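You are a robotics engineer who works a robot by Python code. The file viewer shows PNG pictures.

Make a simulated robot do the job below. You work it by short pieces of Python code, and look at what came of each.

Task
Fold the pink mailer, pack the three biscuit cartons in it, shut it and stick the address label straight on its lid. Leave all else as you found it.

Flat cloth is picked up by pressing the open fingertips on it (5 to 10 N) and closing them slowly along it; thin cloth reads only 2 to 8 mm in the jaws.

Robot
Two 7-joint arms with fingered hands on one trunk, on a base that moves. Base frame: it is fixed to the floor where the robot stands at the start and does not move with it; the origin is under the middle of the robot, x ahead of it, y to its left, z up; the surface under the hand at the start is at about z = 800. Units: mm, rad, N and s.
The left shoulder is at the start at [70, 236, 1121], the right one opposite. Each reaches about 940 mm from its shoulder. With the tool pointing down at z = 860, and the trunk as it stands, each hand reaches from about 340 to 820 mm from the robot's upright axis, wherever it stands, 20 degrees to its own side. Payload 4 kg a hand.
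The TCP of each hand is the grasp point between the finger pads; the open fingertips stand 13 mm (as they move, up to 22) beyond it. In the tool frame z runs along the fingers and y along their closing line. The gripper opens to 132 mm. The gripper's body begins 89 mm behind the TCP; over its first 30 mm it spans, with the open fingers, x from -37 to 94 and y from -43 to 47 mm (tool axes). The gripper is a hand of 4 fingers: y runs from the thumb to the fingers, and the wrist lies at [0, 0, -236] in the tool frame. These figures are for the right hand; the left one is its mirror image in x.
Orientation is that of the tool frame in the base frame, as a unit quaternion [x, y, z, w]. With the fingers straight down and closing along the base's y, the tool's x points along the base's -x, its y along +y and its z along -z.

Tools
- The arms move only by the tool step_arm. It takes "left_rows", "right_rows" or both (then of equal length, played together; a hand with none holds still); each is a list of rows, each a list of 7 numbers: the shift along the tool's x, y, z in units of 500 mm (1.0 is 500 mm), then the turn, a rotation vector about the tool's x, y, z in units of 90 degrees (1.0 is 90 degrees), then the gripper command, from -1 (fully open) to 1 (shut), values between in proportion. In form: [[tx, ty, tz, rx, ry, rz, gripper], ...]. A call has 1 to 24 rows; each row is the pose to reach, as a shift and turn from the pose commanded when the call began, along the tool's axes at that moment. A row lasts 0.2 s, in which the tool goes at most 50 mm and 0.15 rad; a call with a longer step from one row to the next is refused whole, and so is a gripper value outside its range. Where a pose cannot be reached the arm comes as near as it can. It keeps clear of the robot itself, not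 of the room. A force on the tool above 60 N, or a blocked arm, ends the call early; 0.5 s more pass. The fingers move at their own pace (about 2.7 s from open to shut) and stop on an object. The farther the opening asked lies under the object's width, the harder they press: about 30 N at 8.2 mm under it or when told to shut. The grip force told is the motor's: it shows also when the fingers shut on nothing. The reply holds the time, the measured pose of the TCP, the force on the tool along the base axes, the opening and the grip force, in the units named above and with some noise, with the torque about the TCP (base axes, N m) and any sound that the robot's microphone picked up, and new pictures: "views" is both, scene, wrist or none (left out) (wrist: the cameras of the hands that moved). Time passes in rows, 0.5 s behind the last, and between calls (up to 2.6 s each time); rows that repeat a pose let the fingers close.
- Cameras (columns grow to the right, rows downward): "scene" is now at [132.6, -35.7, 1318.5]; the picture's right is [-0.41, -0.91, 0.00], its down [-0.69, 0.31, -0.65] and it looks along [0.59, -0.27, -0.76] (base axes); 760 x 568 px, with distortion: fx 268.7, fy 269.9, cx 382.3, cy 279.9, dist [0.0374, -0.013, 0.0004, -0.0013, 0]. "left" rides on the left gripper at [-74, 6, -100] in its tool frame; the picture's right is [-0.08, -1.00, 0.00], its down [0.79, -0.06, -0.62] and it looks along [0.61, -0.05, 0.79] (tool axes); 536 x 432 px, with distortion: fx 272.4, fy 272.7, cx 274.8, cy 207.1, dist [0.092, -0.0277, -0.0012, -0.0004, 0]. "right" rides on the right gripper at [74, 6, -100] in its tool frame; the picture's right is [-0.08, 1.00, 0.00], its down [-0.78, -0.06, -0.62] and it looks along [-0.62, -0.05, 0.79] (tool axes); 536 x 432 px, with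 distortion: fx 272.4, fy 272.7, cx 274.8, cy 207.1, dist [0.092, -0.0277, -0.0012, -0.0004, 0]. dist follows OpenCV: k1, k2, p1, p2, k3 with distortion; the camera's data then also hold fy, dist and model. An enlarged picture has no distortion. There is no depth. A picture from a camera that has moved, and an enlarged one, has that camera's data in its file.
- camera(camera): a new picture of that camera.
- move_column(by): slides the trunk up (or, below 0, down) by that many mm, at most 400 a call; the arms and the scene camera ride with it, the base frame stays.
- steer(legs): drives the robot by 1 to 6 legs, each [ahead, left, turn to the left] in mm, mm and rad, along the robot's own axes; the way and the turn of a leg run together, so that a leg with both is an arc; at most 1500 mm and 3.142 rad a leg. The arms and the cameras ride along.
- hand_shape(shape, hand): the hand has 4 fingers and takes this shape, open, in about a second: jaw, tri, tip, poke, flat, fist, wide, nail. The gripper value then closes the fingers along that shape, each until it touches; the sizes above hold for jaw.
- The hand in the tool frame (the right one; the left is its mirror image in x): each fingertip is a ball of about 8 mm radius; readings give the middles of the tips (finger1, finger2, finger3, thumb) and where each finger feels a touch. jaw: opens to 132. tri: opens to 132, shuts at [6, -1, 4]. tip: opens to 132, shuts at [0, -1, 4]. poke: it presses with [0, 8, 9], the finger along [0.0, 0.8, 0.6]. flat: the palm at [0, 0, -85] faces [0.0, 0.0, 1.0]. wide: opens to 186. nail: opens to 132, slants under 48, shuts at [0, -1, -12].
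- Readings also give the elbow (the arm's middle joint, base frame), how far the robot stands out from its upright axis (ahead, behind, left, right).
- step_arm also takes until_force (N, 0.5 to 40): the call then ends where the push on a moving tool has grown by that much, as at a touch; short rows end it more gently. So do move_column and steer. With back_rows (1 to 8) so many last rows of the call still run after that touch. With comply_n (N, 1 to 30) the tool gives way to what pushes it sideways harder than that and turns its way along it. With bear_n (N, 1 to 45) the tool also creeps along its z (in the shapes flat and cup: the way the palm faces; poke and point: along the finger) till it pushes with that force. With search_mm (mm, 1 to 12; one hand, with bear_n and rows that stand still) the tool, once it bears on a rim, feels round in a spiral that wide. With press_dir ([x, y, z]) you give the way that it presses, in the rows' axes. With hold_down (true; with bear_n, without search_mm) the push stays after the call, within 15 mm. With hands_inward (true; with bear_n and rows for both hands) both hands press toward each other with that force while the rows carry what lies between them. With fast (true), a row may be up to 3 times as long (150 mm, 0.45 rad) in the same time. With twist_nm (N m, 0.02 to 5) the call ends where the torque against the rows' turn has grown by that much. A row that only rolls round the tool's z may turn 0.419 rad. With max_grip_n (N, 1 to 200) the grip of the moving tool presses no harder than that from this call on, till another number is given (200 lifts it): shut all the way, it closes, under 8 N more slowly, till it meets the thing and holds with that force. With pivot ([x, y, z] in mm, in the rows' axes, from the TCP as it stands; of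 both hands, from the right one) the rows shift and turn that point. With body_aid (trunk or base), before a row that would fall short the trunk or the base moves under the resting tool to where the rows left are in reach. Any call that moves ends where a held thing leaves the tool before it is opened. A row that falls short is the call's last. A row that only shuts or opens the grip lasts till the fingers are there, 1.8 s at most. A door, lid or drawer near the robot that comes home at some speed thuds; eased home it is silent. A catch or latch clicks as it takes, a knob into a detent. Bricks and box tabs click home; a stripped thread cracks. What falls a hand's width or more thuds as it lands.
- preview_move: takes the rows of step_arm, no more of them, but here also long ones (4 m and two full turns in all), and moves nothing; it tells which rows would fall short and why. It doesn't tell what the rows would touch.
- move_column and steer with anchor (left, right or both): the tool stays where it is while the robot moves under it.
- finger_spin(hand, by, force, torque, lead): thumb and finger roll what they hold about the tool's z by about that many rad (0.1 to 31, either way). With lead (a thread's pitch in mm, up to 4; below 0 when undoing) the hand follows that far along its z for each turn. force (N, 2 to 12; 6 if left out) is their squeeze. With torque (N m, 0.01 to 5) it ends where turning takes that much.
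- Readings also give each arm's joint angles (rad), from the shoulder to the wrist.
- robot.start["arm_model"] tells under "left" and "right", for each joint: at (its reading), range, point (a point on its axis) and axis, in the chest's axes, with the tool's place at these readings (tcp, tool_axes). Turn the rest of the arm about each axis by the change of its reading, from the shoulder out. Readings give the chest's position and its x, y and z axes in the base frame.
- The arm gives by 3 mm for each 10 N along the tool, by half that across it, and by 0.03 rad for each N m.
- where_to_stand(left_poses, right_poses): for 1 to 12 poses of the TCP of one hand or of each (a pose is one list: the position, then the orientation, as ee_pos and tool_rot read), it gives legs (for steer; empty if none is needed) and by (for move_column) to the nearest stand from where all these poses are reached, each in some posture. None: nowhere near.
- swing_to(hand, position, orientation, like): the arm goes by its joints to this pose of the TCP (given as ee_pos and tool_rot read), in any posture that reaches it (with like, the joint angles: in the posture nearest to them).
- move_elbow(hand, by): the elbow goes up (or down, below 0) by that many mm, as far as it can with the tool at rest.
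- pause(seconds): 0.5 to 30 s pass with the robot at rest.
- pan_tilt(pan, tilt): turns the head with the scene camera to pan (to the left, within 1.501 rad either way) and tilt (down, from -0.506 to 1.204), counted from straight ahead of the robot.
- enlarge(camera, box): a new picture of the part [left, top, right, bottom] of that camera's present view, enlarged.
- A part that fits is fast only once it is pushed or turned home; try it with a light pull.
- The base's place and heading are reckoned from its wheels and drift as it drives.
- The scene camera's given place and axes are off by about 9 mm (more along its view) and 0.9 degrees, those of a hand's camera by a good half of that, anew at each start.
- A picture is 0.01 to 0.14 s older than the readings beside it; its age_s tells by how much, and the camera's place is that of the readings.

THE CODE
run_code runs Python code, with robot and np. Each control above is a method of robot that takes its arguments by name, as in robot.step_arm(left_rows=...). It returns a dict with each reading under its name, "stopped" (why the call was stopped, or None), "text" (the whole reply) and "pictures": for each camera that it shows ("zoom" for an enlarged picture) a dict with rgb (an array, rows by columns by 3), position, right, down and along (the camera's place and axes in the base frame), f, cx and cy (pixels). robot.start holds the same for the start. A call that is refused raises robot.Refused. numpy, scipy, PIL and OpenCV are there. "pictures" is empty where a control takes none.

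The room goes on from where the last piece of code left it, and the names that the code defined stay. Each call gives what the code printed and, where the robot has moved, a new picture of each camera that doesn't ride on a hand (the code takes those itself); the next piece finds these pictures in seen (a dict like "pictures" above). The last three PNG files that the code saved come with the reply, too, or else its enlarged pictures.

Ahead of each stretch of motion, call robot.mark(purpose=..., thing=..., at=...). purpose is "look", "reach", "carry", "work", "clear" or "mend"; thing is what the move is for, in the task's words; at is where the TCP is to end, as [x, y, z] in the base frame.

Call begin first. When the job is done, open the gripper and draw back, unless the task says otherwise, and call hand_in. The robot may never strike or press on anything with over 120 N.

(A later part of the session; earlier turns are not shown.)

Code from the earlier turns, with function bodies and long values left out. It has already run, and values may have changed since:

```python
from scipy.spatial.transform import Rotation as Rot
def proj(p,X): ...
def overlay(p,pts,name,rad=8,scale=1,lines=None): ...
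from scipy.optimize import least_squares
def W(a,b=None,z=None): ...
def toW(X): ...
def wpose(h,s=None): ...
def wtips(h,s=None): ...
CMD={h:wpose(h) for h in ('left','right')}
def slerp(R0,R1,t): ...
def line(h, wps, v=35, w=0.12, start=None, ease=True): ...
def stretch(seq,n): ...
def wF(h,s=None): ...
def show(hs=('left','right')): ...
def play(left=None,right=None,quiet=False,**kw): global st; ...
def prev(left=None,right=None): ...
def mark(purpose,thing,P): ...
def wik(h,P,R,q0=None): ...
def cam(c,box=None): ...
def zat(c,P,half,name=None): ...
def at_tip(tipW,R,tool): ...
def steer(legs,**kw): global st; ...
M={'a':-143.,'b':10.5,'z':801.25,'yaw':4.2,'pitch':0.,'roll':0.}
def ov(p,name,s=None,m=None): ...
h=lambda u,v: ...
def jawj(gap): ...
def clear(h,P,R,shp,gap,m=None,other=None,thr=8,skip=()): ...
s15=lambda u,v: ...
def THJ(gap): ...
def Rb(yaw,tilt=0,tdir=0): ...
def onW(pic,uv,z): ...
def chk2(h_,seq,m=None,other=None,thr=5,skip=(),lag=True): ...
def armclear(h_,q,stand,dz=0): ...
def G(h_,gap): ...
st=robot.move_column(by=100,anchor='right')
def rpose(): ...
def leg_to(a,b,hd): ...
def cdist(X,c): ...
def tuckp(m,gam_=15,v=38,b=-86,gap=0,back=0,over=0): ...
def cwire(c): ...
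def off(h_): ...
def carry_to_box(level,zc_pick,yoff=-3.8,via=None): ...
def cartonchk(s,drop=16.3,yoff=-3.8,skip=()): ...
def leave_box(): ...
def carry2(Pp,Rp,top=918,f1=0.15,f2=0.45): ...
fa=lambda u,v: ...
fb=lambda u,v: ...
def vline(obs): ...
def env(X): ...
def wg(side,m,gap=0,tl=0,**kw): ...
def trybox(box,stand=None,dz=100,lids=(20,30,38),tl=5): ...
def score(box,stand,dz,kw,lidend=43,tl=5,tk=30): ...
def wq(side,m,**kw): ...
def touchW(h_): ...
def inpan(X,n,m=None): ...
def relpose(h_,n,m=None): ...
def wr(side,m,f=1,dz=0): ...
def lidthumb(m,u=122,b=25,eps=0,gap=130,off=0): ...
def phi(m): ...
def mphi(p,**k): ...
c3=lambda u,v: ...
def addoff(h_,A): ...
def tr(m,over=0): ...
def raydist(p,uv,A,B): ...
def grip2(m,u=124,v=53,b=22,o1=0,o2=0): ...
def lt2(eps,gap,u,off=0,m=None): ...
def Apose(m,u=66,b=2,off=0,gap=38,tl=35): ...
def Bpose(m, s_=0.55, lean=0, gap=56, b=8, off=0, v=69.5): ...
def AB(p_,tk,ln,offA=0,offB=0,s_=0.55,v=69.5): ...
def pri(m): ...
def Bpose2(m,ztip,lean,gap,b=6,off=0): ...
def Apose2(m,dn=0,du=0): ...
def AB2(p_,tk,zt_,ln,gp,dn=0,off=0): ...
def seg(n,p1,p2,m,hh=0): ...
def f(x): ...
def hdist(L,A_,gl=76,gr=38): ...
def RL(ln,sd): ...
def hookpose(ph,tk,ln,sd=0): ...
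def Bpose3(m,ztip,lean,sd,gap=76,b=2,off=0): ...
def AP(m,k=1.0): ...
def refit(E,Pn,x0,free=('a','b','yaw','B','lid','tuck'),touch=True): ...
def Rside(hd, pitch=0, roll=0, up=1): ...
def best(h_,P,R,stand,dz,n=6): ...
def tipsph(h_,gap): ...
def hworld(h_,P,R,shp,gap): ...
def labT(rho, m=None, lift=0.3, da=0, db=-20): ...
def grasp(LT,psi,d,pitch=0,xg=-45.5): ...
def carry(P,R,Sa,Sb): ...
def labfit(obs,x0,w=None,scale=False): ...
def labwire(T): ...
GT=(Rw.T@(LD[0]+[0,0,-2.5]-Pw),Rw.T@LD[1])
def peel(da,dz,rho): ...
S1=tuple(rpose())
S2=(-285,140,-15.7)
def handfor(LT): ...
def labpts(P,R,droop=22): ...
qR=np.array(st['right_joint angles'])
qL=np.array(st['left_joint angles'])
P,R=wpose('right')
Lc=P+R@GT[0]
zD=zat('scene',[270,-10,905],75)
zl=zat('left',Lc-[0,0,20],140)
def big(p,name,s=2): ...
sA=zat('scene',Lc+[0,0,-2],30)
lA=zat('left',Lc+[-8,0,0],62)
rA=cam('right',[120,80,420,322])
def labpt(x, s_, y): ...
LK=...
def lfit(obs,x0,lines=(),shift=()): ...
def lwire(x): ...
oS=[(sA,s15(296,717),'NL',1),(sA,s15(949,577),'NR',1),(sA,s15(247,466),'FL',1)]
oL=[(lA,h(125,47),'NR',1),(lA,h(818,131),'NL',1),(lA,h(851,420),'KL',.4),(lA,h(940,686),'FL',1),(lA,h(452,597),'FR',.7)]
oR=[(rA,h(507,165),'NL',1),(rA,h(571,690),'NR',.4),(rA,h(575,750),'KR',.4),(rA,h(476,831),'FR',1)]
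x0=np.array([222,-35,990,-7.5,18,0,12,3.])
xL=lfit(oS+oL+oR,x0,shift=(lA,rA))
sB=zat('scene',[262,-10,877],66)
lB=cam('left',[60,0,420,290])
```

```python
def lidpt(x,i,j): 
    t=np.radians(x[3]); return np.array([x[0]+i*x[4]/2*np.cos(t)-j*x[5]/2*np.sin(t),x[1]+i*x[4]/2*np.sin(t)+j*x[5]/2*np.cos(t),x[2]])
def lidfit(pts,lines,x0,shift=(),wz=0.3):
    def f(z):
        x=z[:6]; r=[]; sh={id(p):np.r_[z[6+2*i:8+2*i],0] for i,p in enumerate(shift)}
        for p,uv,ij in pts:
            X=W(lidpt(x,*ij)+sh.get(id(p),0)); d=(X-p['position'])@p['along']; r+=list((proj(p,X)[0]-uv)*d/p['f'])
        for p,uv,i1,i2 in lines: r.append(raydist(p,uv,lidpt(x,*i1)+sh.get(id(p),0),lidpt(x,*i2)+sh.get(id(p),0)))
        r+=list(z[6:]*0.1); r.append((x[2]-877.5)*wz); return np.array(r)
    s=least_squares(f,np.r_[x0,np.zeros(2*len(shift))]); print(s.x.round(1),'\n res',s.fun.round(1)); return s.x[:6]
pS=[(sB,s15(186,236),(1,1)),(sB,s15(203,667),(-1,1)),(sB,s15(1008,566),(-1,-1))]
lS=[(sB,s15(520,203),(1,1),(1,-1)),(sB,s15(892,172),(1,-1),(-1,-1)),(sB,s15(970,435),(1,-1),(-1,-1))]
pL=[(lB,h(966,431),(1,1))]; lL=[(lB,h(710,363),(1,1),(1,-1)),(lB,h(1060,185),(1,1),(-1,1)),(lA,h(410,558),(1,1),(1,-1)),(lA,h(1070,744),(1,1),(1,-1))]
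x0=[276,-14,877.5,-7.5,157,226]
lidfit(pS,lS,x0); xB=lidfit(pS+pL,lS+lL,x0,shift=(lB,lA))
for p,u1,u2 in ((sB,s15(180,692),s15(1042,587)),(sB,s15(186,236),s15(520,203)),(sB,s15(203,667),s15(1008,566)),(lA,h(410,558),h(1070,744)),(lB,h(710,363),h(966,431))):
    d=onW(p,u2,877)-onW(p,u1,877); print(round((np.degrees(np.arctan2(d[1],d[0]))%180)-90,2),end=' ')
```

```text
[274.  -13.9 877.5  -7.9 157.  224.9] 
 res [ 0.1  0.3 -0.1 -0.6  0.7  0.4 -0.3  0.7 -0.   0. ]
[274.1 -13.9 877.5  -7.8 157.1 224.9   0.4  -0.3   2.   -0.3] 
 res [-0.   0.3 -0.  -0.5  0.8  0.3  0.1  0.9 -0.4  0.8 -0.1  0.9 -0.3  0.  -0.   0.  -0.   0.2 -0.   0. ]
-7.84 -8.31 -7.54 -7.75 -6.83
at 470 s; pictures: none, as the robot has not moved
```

```python
M.update(a=274.1,b=-13.9,yaw=-7.8)
Bx=Rot.from_euler('z',xB[3],degrees=True).as_matrix(); LO=np.array([xB[0],xB[1],877.5])
def lidP(x,y,z=0): return LO+Bx@np.array([x,y,z],float)
Pw,Rw=wpose('right'); R1=Rot.from_euler('ZXY',[xL[3],xL[5],xL[4]],degrees=True).as_matrix()
G1=(Rw.T@(xL[:3]-Pw),Rw.T@R1); OR=CMD['right'][0]-Pw; dRr=CMD['right'][1]@Rw.T; print('near edge in tool',G1[0],OR)
def lay(a1,a2,a3,lift=0,xe=56.7,ye=-20,dyaw=0,droll=0):
    # far edge at (xe,ye,lift) on the lid; a1..a3: slopes of the three parts from the pinch on
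    A=np.radians([a1,a2,a3]); near=lidP(xe-37.8*np.cos(A).sum(),ye,lift+37.8*np.sin(A).sum())
    Rs_=Bx@Rot.from_euler('ZXY',[dyaw,droll,a1],degrees=True).as_matrix(); R=Rs_@G1[1].T
    return near-R@G1[0],R,1.0
def zmin(P,R,gap=0):
    J=jawj(gap); return [round((P+R@[0,*J[k]])[2]-r_-877.3,1) for k,r_ in ((3,9),(4,10.3),(5,11.5))]
for A in ((21,33,43),(25,36.5,45.5),(30,34,36),(35,33,26),(40,35,15),(45,40,5),(48,45,0),(52,45,0)):
    P,R,_=lay(*A); print(A,((P-LO)@Bx).round(1),zmin(P,R),(P+R@[0,0,-236]).round(),clear('right',P,R,'tip',0,thr=10))
def pin(x,y,z,tl=35,yaw=-90,td=-90,gap=38):
    R=Rb(yaw,tl,td); return at_tip(lidP(x,y,z+9),R,THJ(gap)),R,G('left',gap)
def hd2(L,Rr,gl=38,gr=0,sl='jaw',sr='tip'):
    X,r,N=hworld('left',L[0],L[1],sl,gl); X2,r2,N2=hworld('right',Rr[0],Rr[1],sr,gr)
    D=np.linalg.norm(X[:,None]-X2[None],axis=2)-r[:,None]-r2[None]; i,j=np.unravel_index(D.argmin(),D.shape); return round(float(D[i,j]),1),str(N[i]),str(N2[j])
qL=np.array(st['left_joint angles'])
for tl,yaw,td in ((35,-90,-90),(45,-90,-90),(55,-90,-90),(45,-70,-70),(45,-110,-110),(55,-110,-110),(45,90,-90),(55,90,-90),(55,70,-110)):
    if yaw>0:
        R=Rb(yaw,tl,td); L=(at_tip(lidP(42,-20,9),R,[0,*jawj(38)[0]]),R,0)
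    else: L=pin(42,-20,0,tl,yaw,td)
    q,e,mg,el=wik('left',L[0],L[1],qL)
    print(tl,yaw,td,[hd2(L,lay(*A)) for A in ((25,36.5,45.5),(45,40,5))],'e%.0f mg%.2f'%(e,mg),clear('left',L[0],L[1],'jaw',38,thr=10))
```

```text
near edge in tool [ 8.9 -1.6  4.3] [ 0.7 -2.7 -0.4]
(21, 33, 43) [-31.7 -27.8  58.7] [np.float64(40.2), np.float64(26.8), np.float64(5.2)] [ 110. -234.  953.] {'lid:th1': 5.3, 'lid:th2': 9.1, 'tuck:th1': 9.6}
(25, 36.5, 45.5) [-28.3 -27.8  63.8] [np.float64(45.4), np.float64(32.8), np.float64(12.7)] [ 115. -235.  965.] {}
(30, 34, 36) [-32.  -27.8  60.1] [np.float64(42.0), np.float64(30.4), np.float64(12.3)] [ 114. -235.  970.] {}
(35, 33, 26) [-34.2 -27.8  56.2] [np.float64(38.4), np.float64(27.9), np.float64(11.9)] [ 115. -235.  975.] {}
(40, 35, 15) [-34.2 -27.8  52.6] [np.float64(35.2), np.float64(25.9), np.float64(12.2)] [ 119. -235.  979.] {}
(45, 40, 5) [-31.4 -27.8  50.7] [np.float64(33.7), np.float64(25.6), np.float64(14.3)] [ 126. -236.  985.] {}
(48, 45, 0) [-28.1 -27.8  50.9] [np.float64(34.2), np.float64(26.9), np.float64(17.0)] [ 132. -237.  989.] {}
(52, 45, 0) [-26.4 -27.8  52.3] [np.float64(36.0), np.float64(29.8), np.float64(21.8)] [ 138. -238.  996.] {}
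35 -90 -90 [(22.0, 'f1', 'idle1'), (-4.5, 'f1', 'idle0')] e0 mg0.57 {'lid:th0': 4.4, 'lid:thtip': 0.0}
45 -90 -90 [(21.5, 'f1', 'f0'), (0.2, 'f1', 'idletip')] e0 mg0.65 {'lid:th0': 2.8, 'lid:th1': 6.1, 'lid:thtip': 0.0}
55 -90 -90 [(20.4, 'f1', 'f0'), (10.7, 'f1', 'idletip')] e0 mg0.73 {'lid:th0': 0.0, 'lid:th1': 1.1, 'lid:thtip': 0.0}
45 -70 -70 [(22.5, 'cam', 'f0'), (0.2, 'f1', 'idletip')] e0 mg0.67 {'lid:th0': 2.8, 'lid:th1': 6.1, 'lid:thtip': 0.0}
45 -110 -110 [(11.8, 'f1', 'f0'), (-3.1, 'f1', 'idletip')] e0 mg0.59 {'lid:th0': 2.8, 'lid:th1': 6.1, 'lid:thtip': 0.0}
55 -110 -110 [(14.5, 'f0', 'f0'), (7.4, 'f1', 'idletip')] e0 mg0.65 {'lid:th0': 0.0, 'lid:th1': 1.1, 'lid:thtip': 0.0}
45 90 -90 [(30.1, 'th1', 'idletip'), (-3.4, 'th1', 'idletip')] e0 mg0.74 {'B:f0': 5.4, 'B:f1': 8.7, 'B:ftip': 6.7, 'lid:f0': -0.8, 'lid:f1': 3.9, 'lid:ftip': 0.0}
55 90 -90 [(34.3, 'th1', 'idletip'), (9.7, 'th1', 'idletip')] e0 mg0.89 {'B:f0': 3.3, 'B:f1': 5.0, 'B:ftip': 6.3, 'lid:f0': -4.7, 'lid:f1': -1.4, 'lid:ftip': -0.7}
55 70 -110 [(33.9, 'th1', 'idletip'), (11.3, 'th1', 'idletip')] e10 mg0.00 {'B:f0': -1.8, 'B:f1': -0.7, 'B:ftip': 5.8, 'lid:f0': -4.7, 'lid:f1': -1.5, 'lid:ftip': -0.7}
at 470 s; pictures: none, as the robot has not moved
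```

```python
for gap in (20,38):
 for tl,yaw,td in ((35,-90,-90),(45,-90,-90),(45,-75,-75),(45,-105,-105),(40,-60,-60)):
  for y in (-5,6):
    L=pin(44,y,0,tl,yaw,td,gap); q,e,mg,el=wik('left',L[0],L[1],qL)
    L2=pin(44,y,28,tl,yaw,td,gap)
    print(gap,tl,yaw,y,hd2(L2,lay(25,36.5,45.5),gap),[hd2(L,lay(*A),gap) for A in ((28,50,0),(35,45,0))],'mg%.2f'%mg,clear('left',L[0],L[1],'jaw',gap,thr=6))
for A in ((28,55,0),(32,55,0),(35,50,0),(35,45,0)):
    P,R,_=lay(*A); print(A,((P-LO)@Bx).round(1),zmin(P,R))
```

```text
20 35 -90 -5 (21.6, 'f1', 'idletip') [(25.5, 'f1', 'f0'), (21.8, 'f1', 'idletip')] mg0.57 {'lid:th0': 3.3, 'lid:thtip': 0.1}
20 35 -90 6 (23.3, 'f1', 'f0') [(26.9, 'f1', 'f0'), (24.4, 'f1', 'f0')] mg0.57 {'lid:th0': 3.4, 'lid:thtip': 0.2}
20 45 -90 -5 (22.6, 'f0', 'f0') [(26.2, 'f1', 'f0'), (23.7, 'f1', 'f0')] mg0.64 {'lid:th0': 1.1, 'lid:th1': 3.0, 'lid:thtip': 0.1}
20 45 -90 6 (24.9, 'f0', 'f0') [(29.2, 'f0', 'f0'), (26.7, 'f0', 'f0')] mg0.64 {'lid:th0': 1.2, 'lid:th1': 3.1, 'lid:thtip': 0.2}
20 45 -75 -5 (24.3, 'f1', 'idletip') [(28.6, 'f1', 'idletip'), (24.9, 'f1', 'idletip')] mg0.68 {'lid:th0': 1.1, 'lid:th1': 3.0, 'lid:thtip': 0.1}
20 45 -75 6 (31.5, 'f0', 'f0') [(34.4, 'f1', 'f0'), (31.9, 'f1', 'f0')] mg0.68 {'lid:th0': 1.2, 'lid:th1': 3.1, 'lid:thtip': 0.2}
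20 45 -105 -5 (17.4, 'f0', 'f0') [(21.9, 'f0', 'f0'), (19.5, 'f0', 'f0')] mg0.60 {'lid:th0': 1.1, 'lid:th1': 3.0, 'lid:thtip': 0.1}
20 45 -105 6 (21.8, 'f0', 'f0') [(24.5, 'f0', 'ftip'), (23.5, 'f0', 'f0')] mg0.60 {'lid:th0': 1.2, 'lid:th1': 3.1, 'lid:thtip': 0.2}
20 40 -60 -5 (19.5, 'f1', 'idletip') [(24.5, 'f1', 'idletip'), (17.9, 'f1', 'idletip')] mg0.61 {'lid:th0': 2.4, 'lid:th1': 5.4, 'lid:thtip': 0.1}
20 40 -60 6 (26.5, 'f1', 'idletip') [(30.8, 'f1', 'idletip'), (25.2, 'f1', 'idletip')] mg0.61 {'lid:th0': 2.5, 'lid:th1': 5.5, 'lid:thtip': 0.2}
38 35 -90 -5 (9.1, 'f1', 'idletip') [(14.0, 'f1', 'idletip'), (9.7, 'f1', 'idletip')] mg0.57 {'lid:th0': 4.5, 'lid:thtip': 0.1}
38 35 -90 6 (16.1, 'f1', 'idletip') [(20.4, 'f1', 'idletip'), (16.5, 'f1', 'idletip')] mg0.57 {'lid:th0': 4.6, 'lid:thtip': 0.2}
38 45 -90 -5 (16.8, 'f1', 'idletip') [(20.3, 'f1', 'idletip'), (17.3, 'f1', 'idletip')] mg0.64 {'lid:th0': 2.9, 'lid:thtip': 0.1}
38 45 -90 6 (23.7, 'f0', 'f0') [(25.7, 'f0', 'f0'), (23.2, 'f0', 'f0')] mg0.64 {'lid:th0': 2.9, 'lid:thtip': 0.2}
38 45 -75 -5 (12.1, 'f1', 'idletip') [(16.1, 'f1', 'idletip'), (12.7, 'f1', 'idletip')] mg0.67 {'lid:th0': 2.9, 'lid:thtip': 0.1}
38 45 -75 6 (21.5, 'f1', 'idletip') [(24.6, 'f1', 'idletip'), (21.9, 'f1', 'idletip')] mg0.67 {'lid:th0': 2.9, 'lid:thtip': 0.2}
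38 45 -105 -5 (14.5, 'f0', 'f0') [(16.2, 'f0', 'f0'), (13.7, 'f0', 'f0')] mg0.60 {'lid:th0': 2.9, 'lid:thtip': 0.1}
38 45 -105 6 (16.4, 'f0', 'f0') [(18.0, 'f0', 'f0'), (15.5, 'f0', 'f0')] mg0.60 {'lid:th0': 2.9, 'lid:thtip': 0.2}
38 40 -60 -5 (9.4, 'f1', 'idletip') [(14.2, 'f1', 'idletip'), (6.1, 'f1', 'idletip')] mg0.61 {'lid:th0': 3.7, 'lid:thtip': 0.1}
38 40 -60 6 (16.2, 'f1', 'idletip') [(20.2, 'f1', 'idletip'), (13.6, 'f1', 'idletip')] mg0.61 {'lid:th0': 3.8, 'lid:thtip': 0.2}
(28, 55, 0) [-30.1 -27.8  46.8] [np.float64(28.6), np.float64(16.5), np.float64(-2.4)]
(32, 55, 0) [-29.  -27.8  48.6] [np.float64(30.6), np.float64(19.4), np.float64(2.2)]
(35, 50, 0) [-30.6 -27.8  48. ] [np.float64(30.2), np.float64(19.7), np.float64(3.7)]
(35, 45, 0) [-33.  -27.8  45.7] [np.float64(27.9), np.float64(17.4), np.float64(1.5)]
at 470 s; pictures: none, as the robot has not moved
```

```python
def cR(pose): return pose[0]+OR,dRr@pose[1],pose[2]
A0=cR(lay(24,35.5,44.5,lift=10)); L0=pin(44,38,45,45,-75,-75,20)
Rs=line('right',[A0],v=8,w=0.03); Ls=line('left',[(L0[0]+[-10,40,70],slerp(CMD['left'][1],L0[1],0.8),L0[2]),L0],v=24,w=0.08)
n=max(len(Ls),len(Rs)); Ls=stretch(Ls,n); Rs=stretch(Rs,n); d_=[hd2(a_,b_,30)[0] for a_,b_ in zip(Ls,Rs)]; print(n,d_); assert min(d_)>25
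chk2('left',Ls,thr=15); prev(Ls,Rs)
mark('carry','address label',lay(42,40,3)[0])
r=play(Ls,Rs); print(toW(st['right_elbow']),toW(st['left_elbow']))
P,R=wpose('right'); Rs_=R@G1[1]; xP=np.r_[P+R@G1[0],np.array(Rot.from_matrix(Rs_).as_euler('ZXY',degrees=True))[[0,2,1]],11.5,9]; print(xP)
sA=zat('scene',lidP(0,-20,35),40); overlay(sA,None,'a.png',scale=1.5,lines=lwire(xP))
lA=cam('left'); overlay(lA,None,'b.png',scale=2,lines=lwire(xP))
rA=cam('right',[120,80,420,322]); overlay(rA,None,'c.png',scale=2,lines=lwire(xP))
```

```text
12 [85.4, 81.4, 78.2, 73.9, 69.2, 65.1, 62.3, 59.9, 57.5, 55.2, 48.0, 44.5]
every row is in reach
left fingertips at the last pose, as now bent (base frame): [[669.0, -532.0, 966.0], [691.0, -538.0, 966.0], [714.0, -544.0, 965.0], [701.0, -498.0, 928.0]]
right fingertips at the last pose, as now bent (base frame): [[614.0, -529.0, 1038.0], [605.0, -524.0, 953.0], [639.0, -563.0, 1018.0], [600.0, -522.0, 943.0]]
  >> right_touch: [-, [-0.5, -0.1, 3.9], -, [0.5, 0.4, 3.6]] | left joints allow a turn about the tool's z of: [4.712, -1.745] | right joints allow a turn about the tool's z of: [1.571, -4.712]
left P [326.7   6.6 950.1] err [2.5 0.1 1.6] rerr 0.2 F [ 0.1 -0.2 -0.7] gap 20.9 gf 0.0 q [1.627, 0.768, -1.803, 1.744, -0.597, 0.133, 1.442]
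    tips [[305.4, -11.5, 959.6], [328.2, -9.7, 958.8], [351.5, -6.5, 958.7], [325.3, 19.5, 933.0]]
right P [239.1 -37.3 948.4] err [-2.7  2.8 -1. ] rerr 0.3 F [-0.1  0.6  0. ] gap 0.0 gf 25.1 q [1.175, 0.929, -1.796, 1.805, 0.218, 0.407, 1.527]
    tips [[252.9, -36.3, 1038.0], [242.8, -34.3, 952.8], [288.5, -58.8, 1016.0], [238.0, -34.7, 943.3]]
[-156.5 -414.2 1124.6] [ 167.6  478.1 1229.8]
[234.  -28.8 949.9  -7.4  23.9  -0.   11.5   9. ]
at 473 s; pictures: scene, a.png, b.png, c.png
```

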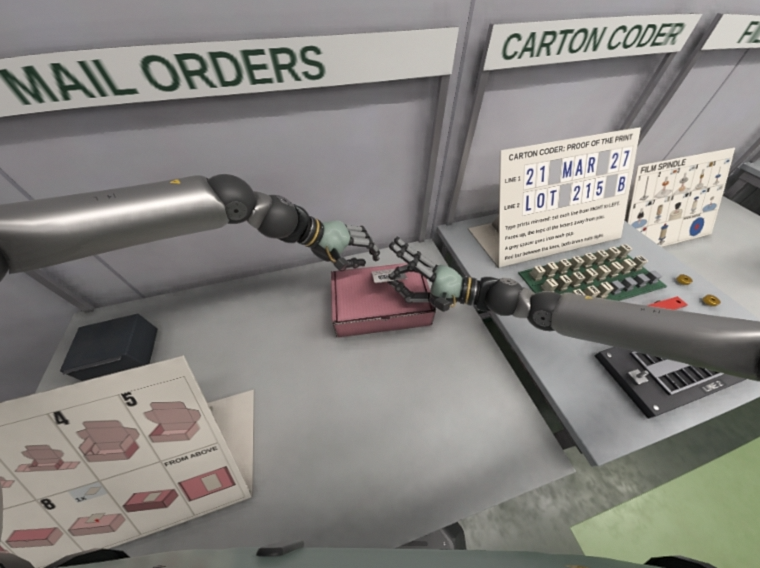

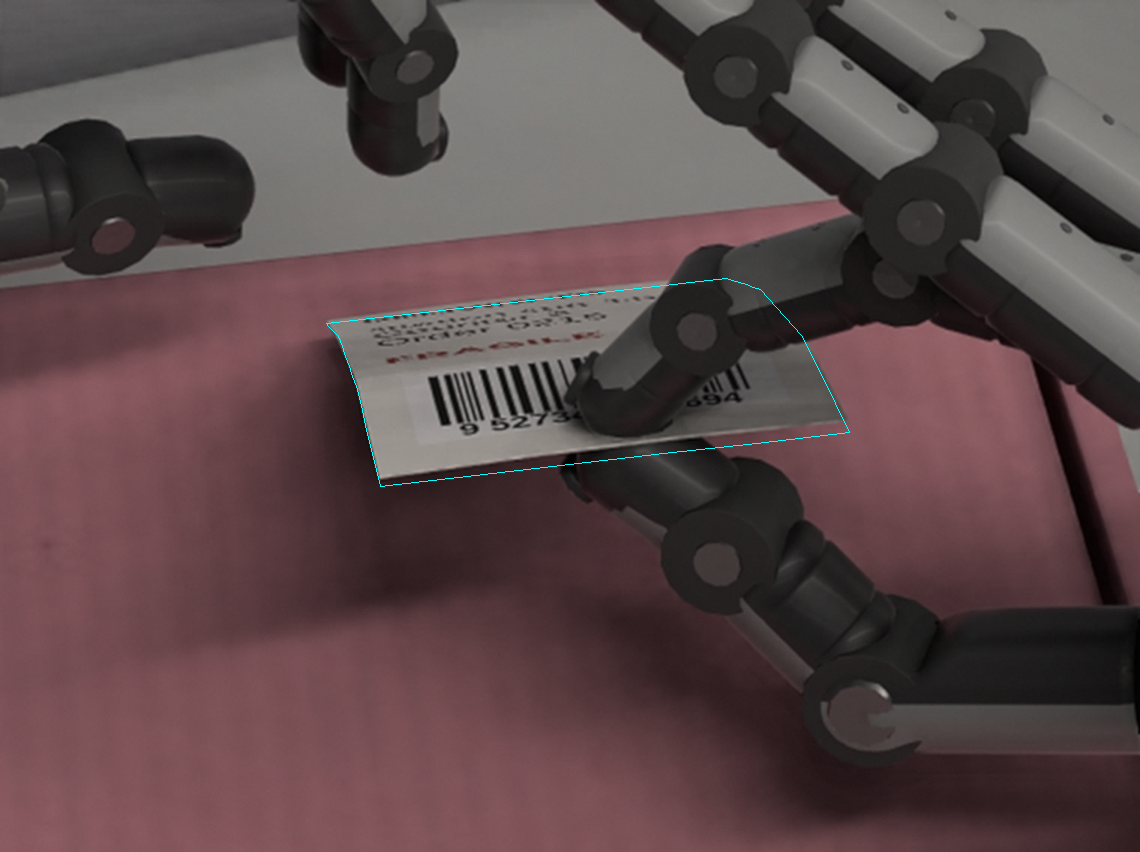

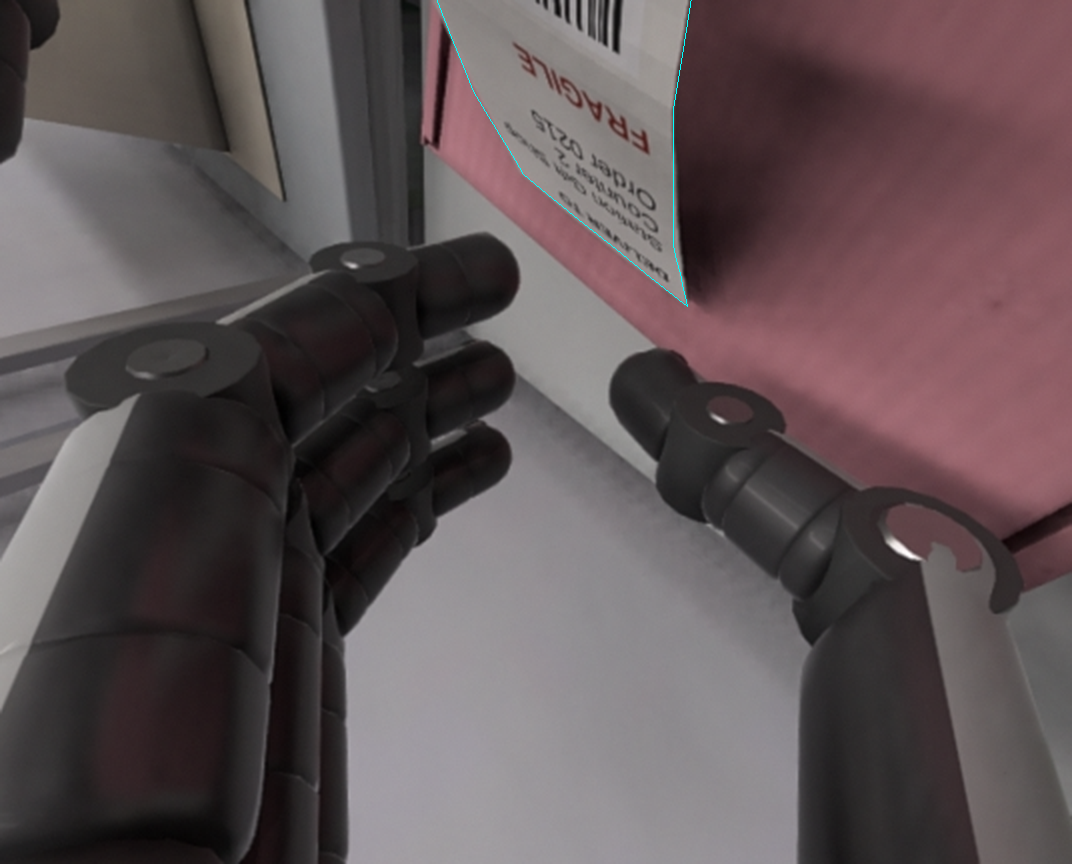

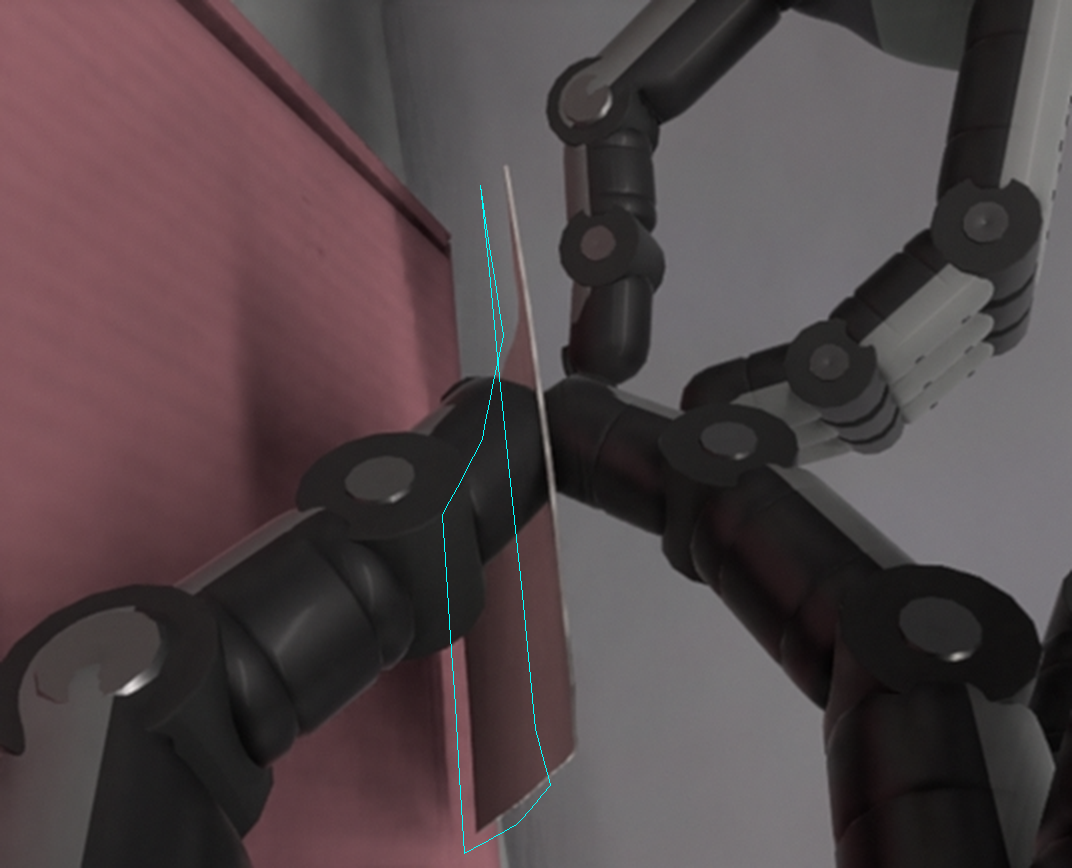

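```python
def yawof(p,u1,u2,z):
    a_,b_=onW(p,u1,z),onW(p,u2,z); d=b_-a_; return round((np.degrees(np.arctan2(d[1],d[0]))%180)-90,2),((a_-LO)@Bx).round(1),((b_-LO)@Bx).round(1)
oS=[(sA,s15(380,478),'NL',1),(sA,s15(846,422),'NR',1),(sA,s15(327,321),'FL',1)]
oL=[(lA,h(688,306),'FL',1),(lA,h(522,174),'FR',1),(lA,h(672,108),'KL',.4)]
x2=lfit(oS+oL,xP,lines=[(sA,s15(668,281),'FL','FR'),(lA,h(691,0),'NL','KL')],shift=(lA,))
for k in ('FL','FR','NL','NR'): print(k,((labpt(x2,*LK[k])-LO)@Bx).round(1))
print('scene label',yawof(sA,s15(327,321),s15(668,281),886),'lid',yawof(sA,s15(0,287.5),s15(832,201),877.5))
print('left label',yawof(lA,h(522,174),h(688,306),886),'lid',yawof(lA,h(428,147),h(655,343),877.5))
print(zmin(*wpose('right')))
```

```text
[235.  -28.7 951.1  -7.4  25.8  -0.5   6.   15.7   0.3  -0.5] 
 res [-0.3  0.1  0.3 -0.  -0.1  0.  -0.2 -0.1  0.1  0.1  0.3  0.1  0.   0.2  0.  -0.1  0.1]
FL [54.7 18.2  9. ]
FR [ 55.2 -57.8   9.6]
NL [-36.9  18.1  73.3]
NR [-36.4 -57.9  73.9]
scene label (np.float64(-7.0), array([55.2, 18.1,  8.5]), array([ 56.1, -46.7,   8.5])) lid (np.float64(-7.9), array([80.2, 78.6,  0. ]), array([ 79.9, -83.5,   0. ]))
left label (np.float64(-7.1), array([ 55.3, -58.8,   8.5]), array([54.3, 18.2,  8.5])) lid (np.float64(-7.39), array([  79.8, -123.3,    0. ]), array([78.8, 11. ,  0. ]))
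[np.float64(52.5), np.float64(39.6), np.float64(19.2)]
at 473 s; pictures: none, as the robot has not moved
```

```python
OR=OR+np.array([1.5,-1.5,0.3]); DY=-0.4
keys=[((25,35,44),5,58.5),((26,35,43),0,59.5),((28,34.5,39.5),-0.5,59),((31,34,34),-0.5,57),((35,33.5,26),-0.5,56.5),((38,35,18),-0.5,56.5),((40,37.5,11),-0.5,56.5),((41,41,5),-0.5,56.5)]
Rs=[cR(lay(*A,lift=l_,xe=xe,dyaw=DY)) for A,l_,xe in keys]
for s_,(A,l_,xe) in zip(Rs,keys): print(((s_[0]-LO)@Bx).round(1),zmin(*lay(*A,lift=l_,xe=xe)[:2]),hd2(CMD['left'],s_,20))
print(((CMD['right'][0]-LO)@Bx).round(1))
```

```text
[-25.1 -31.6  67.2] [np.float64(48.9), np.float64(36.3), np.float64(16.2)] (43.4, 'ftip', 'ftip')
[-24.3 -31.6  62.2] [np.float64(44.0), np.float64(31.5), np.float64(11.8)] (43.4, 'ftip', 'ftip')
[-26.  -31.6  60.7] [np.float64(42.5), np.float64(30.5), np.float64(11.6)] (44.9, 'ftip', 'ftip')
[-29.5 -31.6  58.9] [np.float64(40.9), np.float64(29.5), np.float64(11.9)] (47.9, 'ftip', 'ftip')
[-31.5 -31.6  55.9] [np.float64(38.1), np.float64(27.6), np.float64(11.7)] (47.4, 'f1', 'idletip')
[-31.9 -31.6  53.1] [np.float64(35.6), np.float64(25.8), np.float64(11.2)] (44.1, 'f1', 'idletip')
[-31.4 -31.6  50.8] [np.float64(33.4), np.float64(24.1), np.float64(10.4)] (41.8, 'f1', 'idletip')
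[-30.1 -31.6  49.1] [np.float64(31.8), np.float64(22.7), np.float64(9.5)] (40.0, 'f1', 'idletip')
[-28.3 -30.3  71.9]
at 473 s; pictures: none, as the robot has not moved
```

```python
r=play(None,Rs); print(zmin(*wpose('right')))
P,R=wpose('right'); Rs_=R@G1[1]; xP=np.r_[P+R@G1[0],np.array(Rot.from_matrix(Rs_).as_euler('ZXY',degrees=True))[[0,2,1]],0,-36]; print(xP)
sA=zat('scene',lidP(0,-20,25),40); overlay(sA,None,'a.png',scale=1.5,lines=lwire(xP))
lA=cam('left',[170,0,420,200]); overlay(lA,None,'b.png',scale=2,lines=lwire(xP))
rA=cam('right',[120,80,480,370]); big(rA,'c.png')
```

```text
>> right_touch: [-, [0.0, 0.2, 3.6], -, [-0.3, 0.0, 3.0]] | right joints allow a turn about the tool's z of: [1.396, -5.061]
right P [239.5 -38.8 926.8] err [-0.5  2.4  0.2] rerr 0.1 F [-0.1  0.5 -0.6] gap 0.0 gf 25.2 q [1.211, 0.922, -1.794, 1.791, 0.077, 0.393, 1.777]
    tips [[278.4, -41.8, 1008.6], [244.3, -36.0, 930.1], [305.8, -63.4, 976.4], [237.0, -36.0, 922.4]]
[np.float64(31.9), np.float64(22.8), np.float64(9.4)]
[235.1 -30.4 930.1  -8.   40.8   0.2   0.  -36. ]
at 475 s; pictures: scene, a.png, b.png, c.png
```

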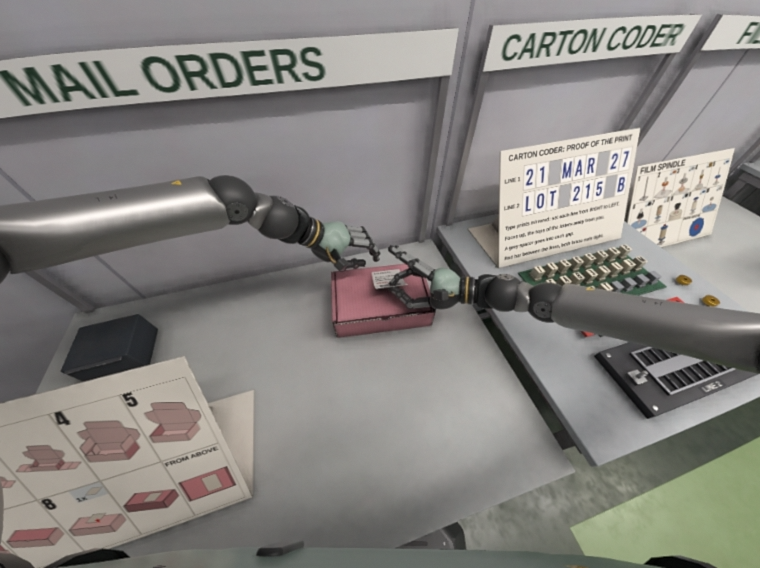

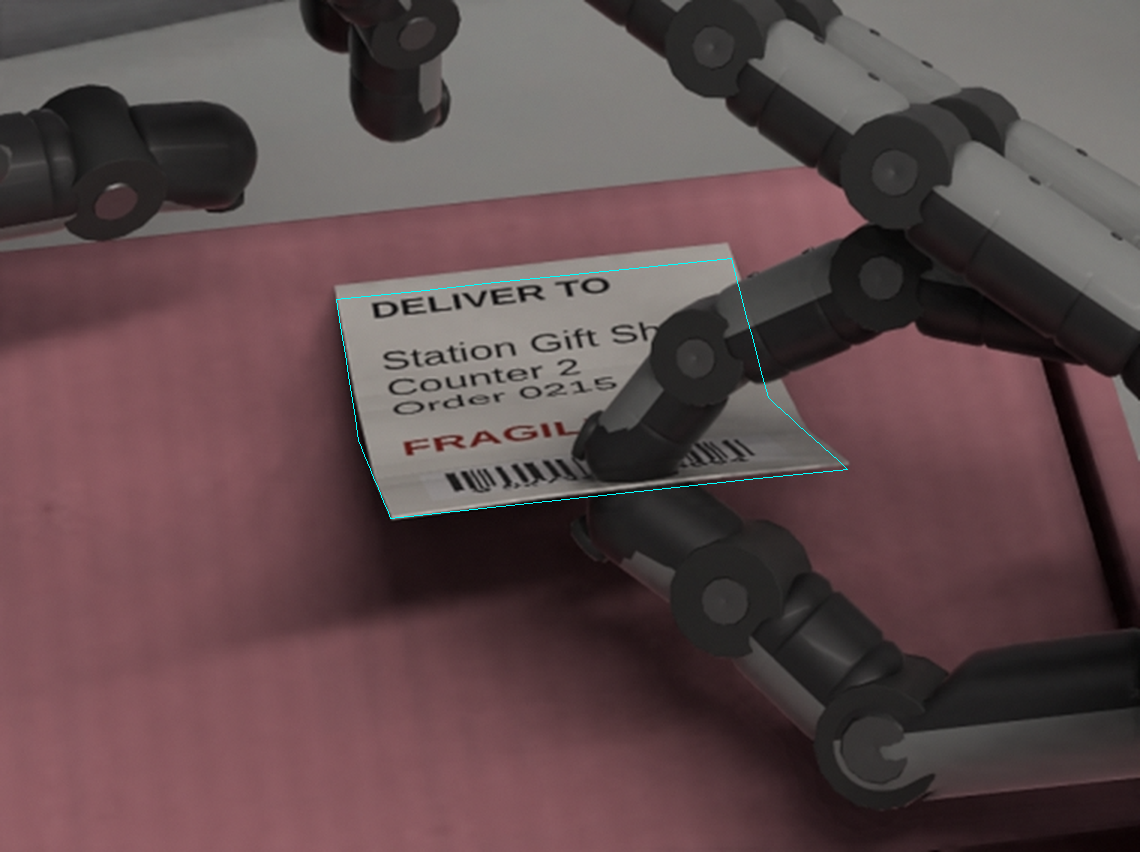

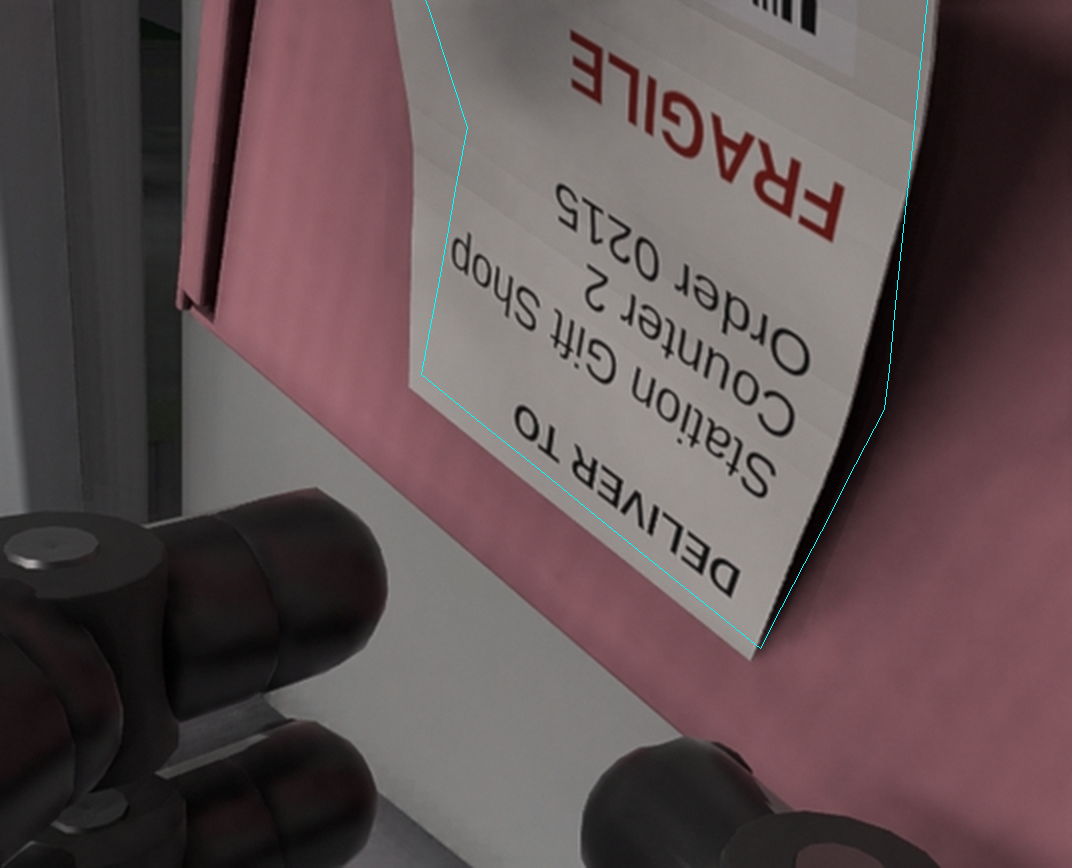

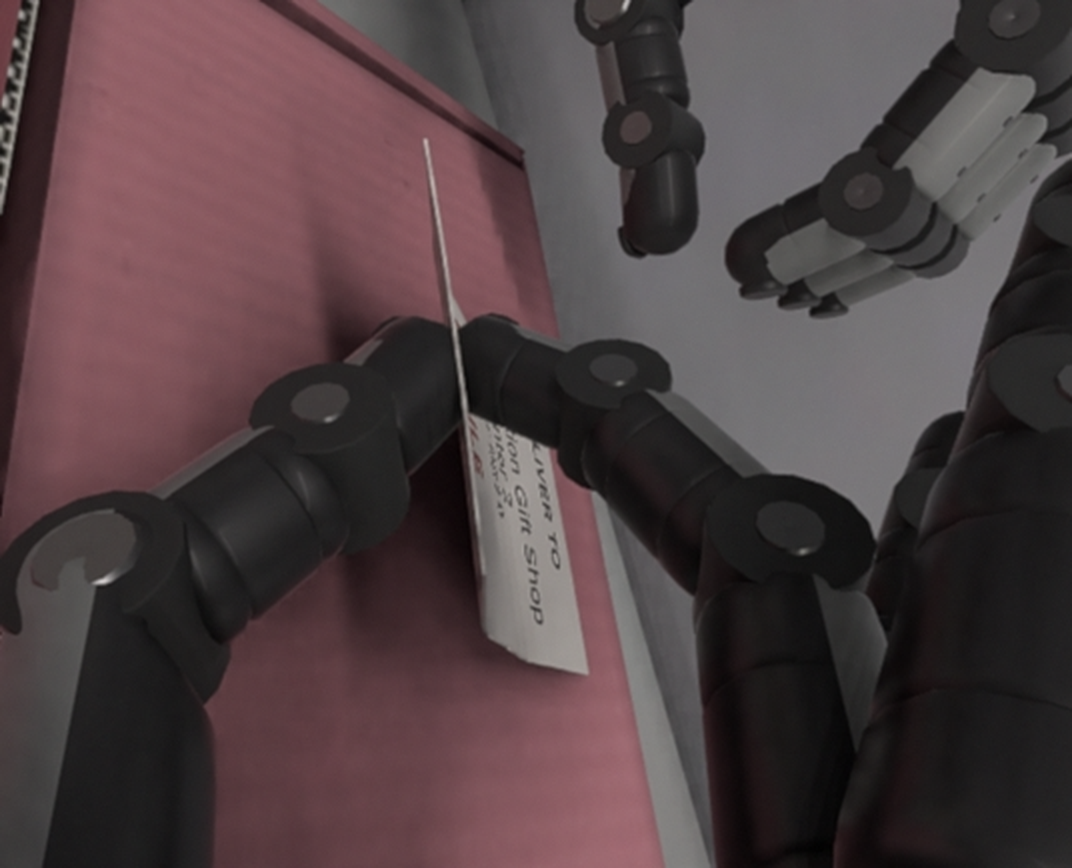

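```python
print('scene label',yawof(sA,s15(334,286),s15(728,243),877.8),'lid',yawof(sA,s15(0,250),s15(800,167),877.5))
print('left label',yawof(lA,h(409,386),h(752,660),877.8),'lid',yawof(lA,h(216,333),h(682,735),877.5))
oS=[(sA,s15(391,516),'NL',1),(sA,s15(848,463),'NR',1),(sA,s15(334,286),'FL',1),(sA,s15(728,243),'FR',1)]
oL=[(lA,h(752,660),'FL',1),(lA,h(409,386),'FR',1),(lA,h(413,150),'JR',.5),(lA,h(862,375),'JL',.3)]
x2=lfit(oS+oL,np.r_[xP[:6],-12,-12],lines=[(lA,h(392,0),'KR','JR'),(lA,h(920,150),'KL','JL')],shift=(lA,))
for k in LK: print(k,((labpt(x2,*LK[k])-LO)@Bx).round(1))
print(((wtips('left')[3]-LO)@Bx).round(1))
```

```text
scene label (np.float64(-7.64), array([61.9, 16.3,  0.3]), array([ 62.1, -59.8,   0.3])) lid (np.float64(-7.92), array([80.5, 78.7,  0. ]), array([ 80.1, -77.3,   0. ]))
left label (np.float64(-7.53), array([ 61.3, -61.5,   0.3]), array([60.9, 16.1,  0.3])) lid (np.float64(-7.87), array([  79.4, -114.7,    0. ]), array([79.6, 11.9,  0. ]))
[233.  -29.7 933.9  -7.5  44.2  -0.4 -17.1 -13.4   0.5   0. ] 
 res [-0.1  0.2  0.3 -0.2 -0.3  0.2  0.1 -0.3  0.2 -0.2 -0.2 -0.2  0.4 -0.5 -0.5  2.  -0.3  0.2  0.1  0.  -0. ]
NL [-38.7  16.8  56.2]
NR [-38.3 -59.2  56.7]
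FL [58.8 16.9  3.6]
FR [ 59.1 -59.1   4.1]
KL [-11.6  16.7  29.8]
KR [-11.2 -59.3  30.4]
JL [22.  16.8 12.6]
JR [ 22.4 -59.2  13.1]
[45.2 39.1 55.9]
at 475 s; pictures: none, as the robot has not moved
```

```python
OLf=CMD['left'][0]-wpose('left')[0]; OLf=np.array([-1.5,0,-0.5])
def cL(p_): return p_[0]+OLf,p_[1],p_[2]
L1=cL(pin(52,1,11,45,-75,-75,20)); L2=cL(pin(52,1,-4,45,-75,-75,20))
print(hd2(L1,wpose('right'),20),hd2(L2,wpose('right'),20))
Ls=line('left',[cL(pin(51,8,24,45,-75,-75,20)),L1],v=12)
mark('work','address label',L2[0])
r=play(Ls,quiet=True)
r=play(line('left',[L2],v=1.5,ease=False),until_force=2); print(((wtips('left')[3]-LO)@Bx).round(1),st.get('left_touch'),wF('right'))
sA=zat('scene',lidP(0,-20,25),40); big(sA,'a.png',1.5); lA=cam('left',[130,20,450,278]); big(lA,'b.png'); rA=cam('right',[120,80,480,370]); big(rA,'c.png')
```

```text
(25.0, 'f1', 'idletip') (31.9, 'f1', 'idletip')
  >> right_touch: [-, [-0.4, 0.7, 3.8], -, [0.0, 0.2, 2.8]] | left joints allow a turn about the tool's z of: [4.712, -1.745]
  >> left_touch: [-, -, -, [-5.4, -21.3, 14.0]] | right_touch: [-, [-0.2, -0.5, 3.2], -, [-0.2, -0.3, 2.8]] | left joints allow a turn about the tool's z of: [4.712, -1.92] | stopped in row 10 (left hand): the force on the tool changed by as much as was asked; the commanded pose now lies on the row's line, as far along as the tool got
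STOPPED stopped in row 10 (left hand): the force on the tool changed by as much as was asked; the commanded pose now lies on the row's line, as far along as the tool got
left P [328.5 -32.3 903.3] err [-0.3  0.1 -0.6] rerr 0.1 F [-0.2  1.   1.6] gap 20.0 gf 0.0 q [1.524, 0.646, -1.805, 1.627, -0.538, 0.086, 1.405]
    tips [[307.2, -50.5, 912.8], [330.1, -48.7, 912.0], [353.3, -45.4, 911.9], [327.0, -21.1, 887.0]]
[53.4  0.1  9.5] [None, None, None, [-5.4, -21.3, 14.0]] [ 0.1  0.7 -0.8]
at 479 s; pictures: scene, a.png, b.png, c.png
```

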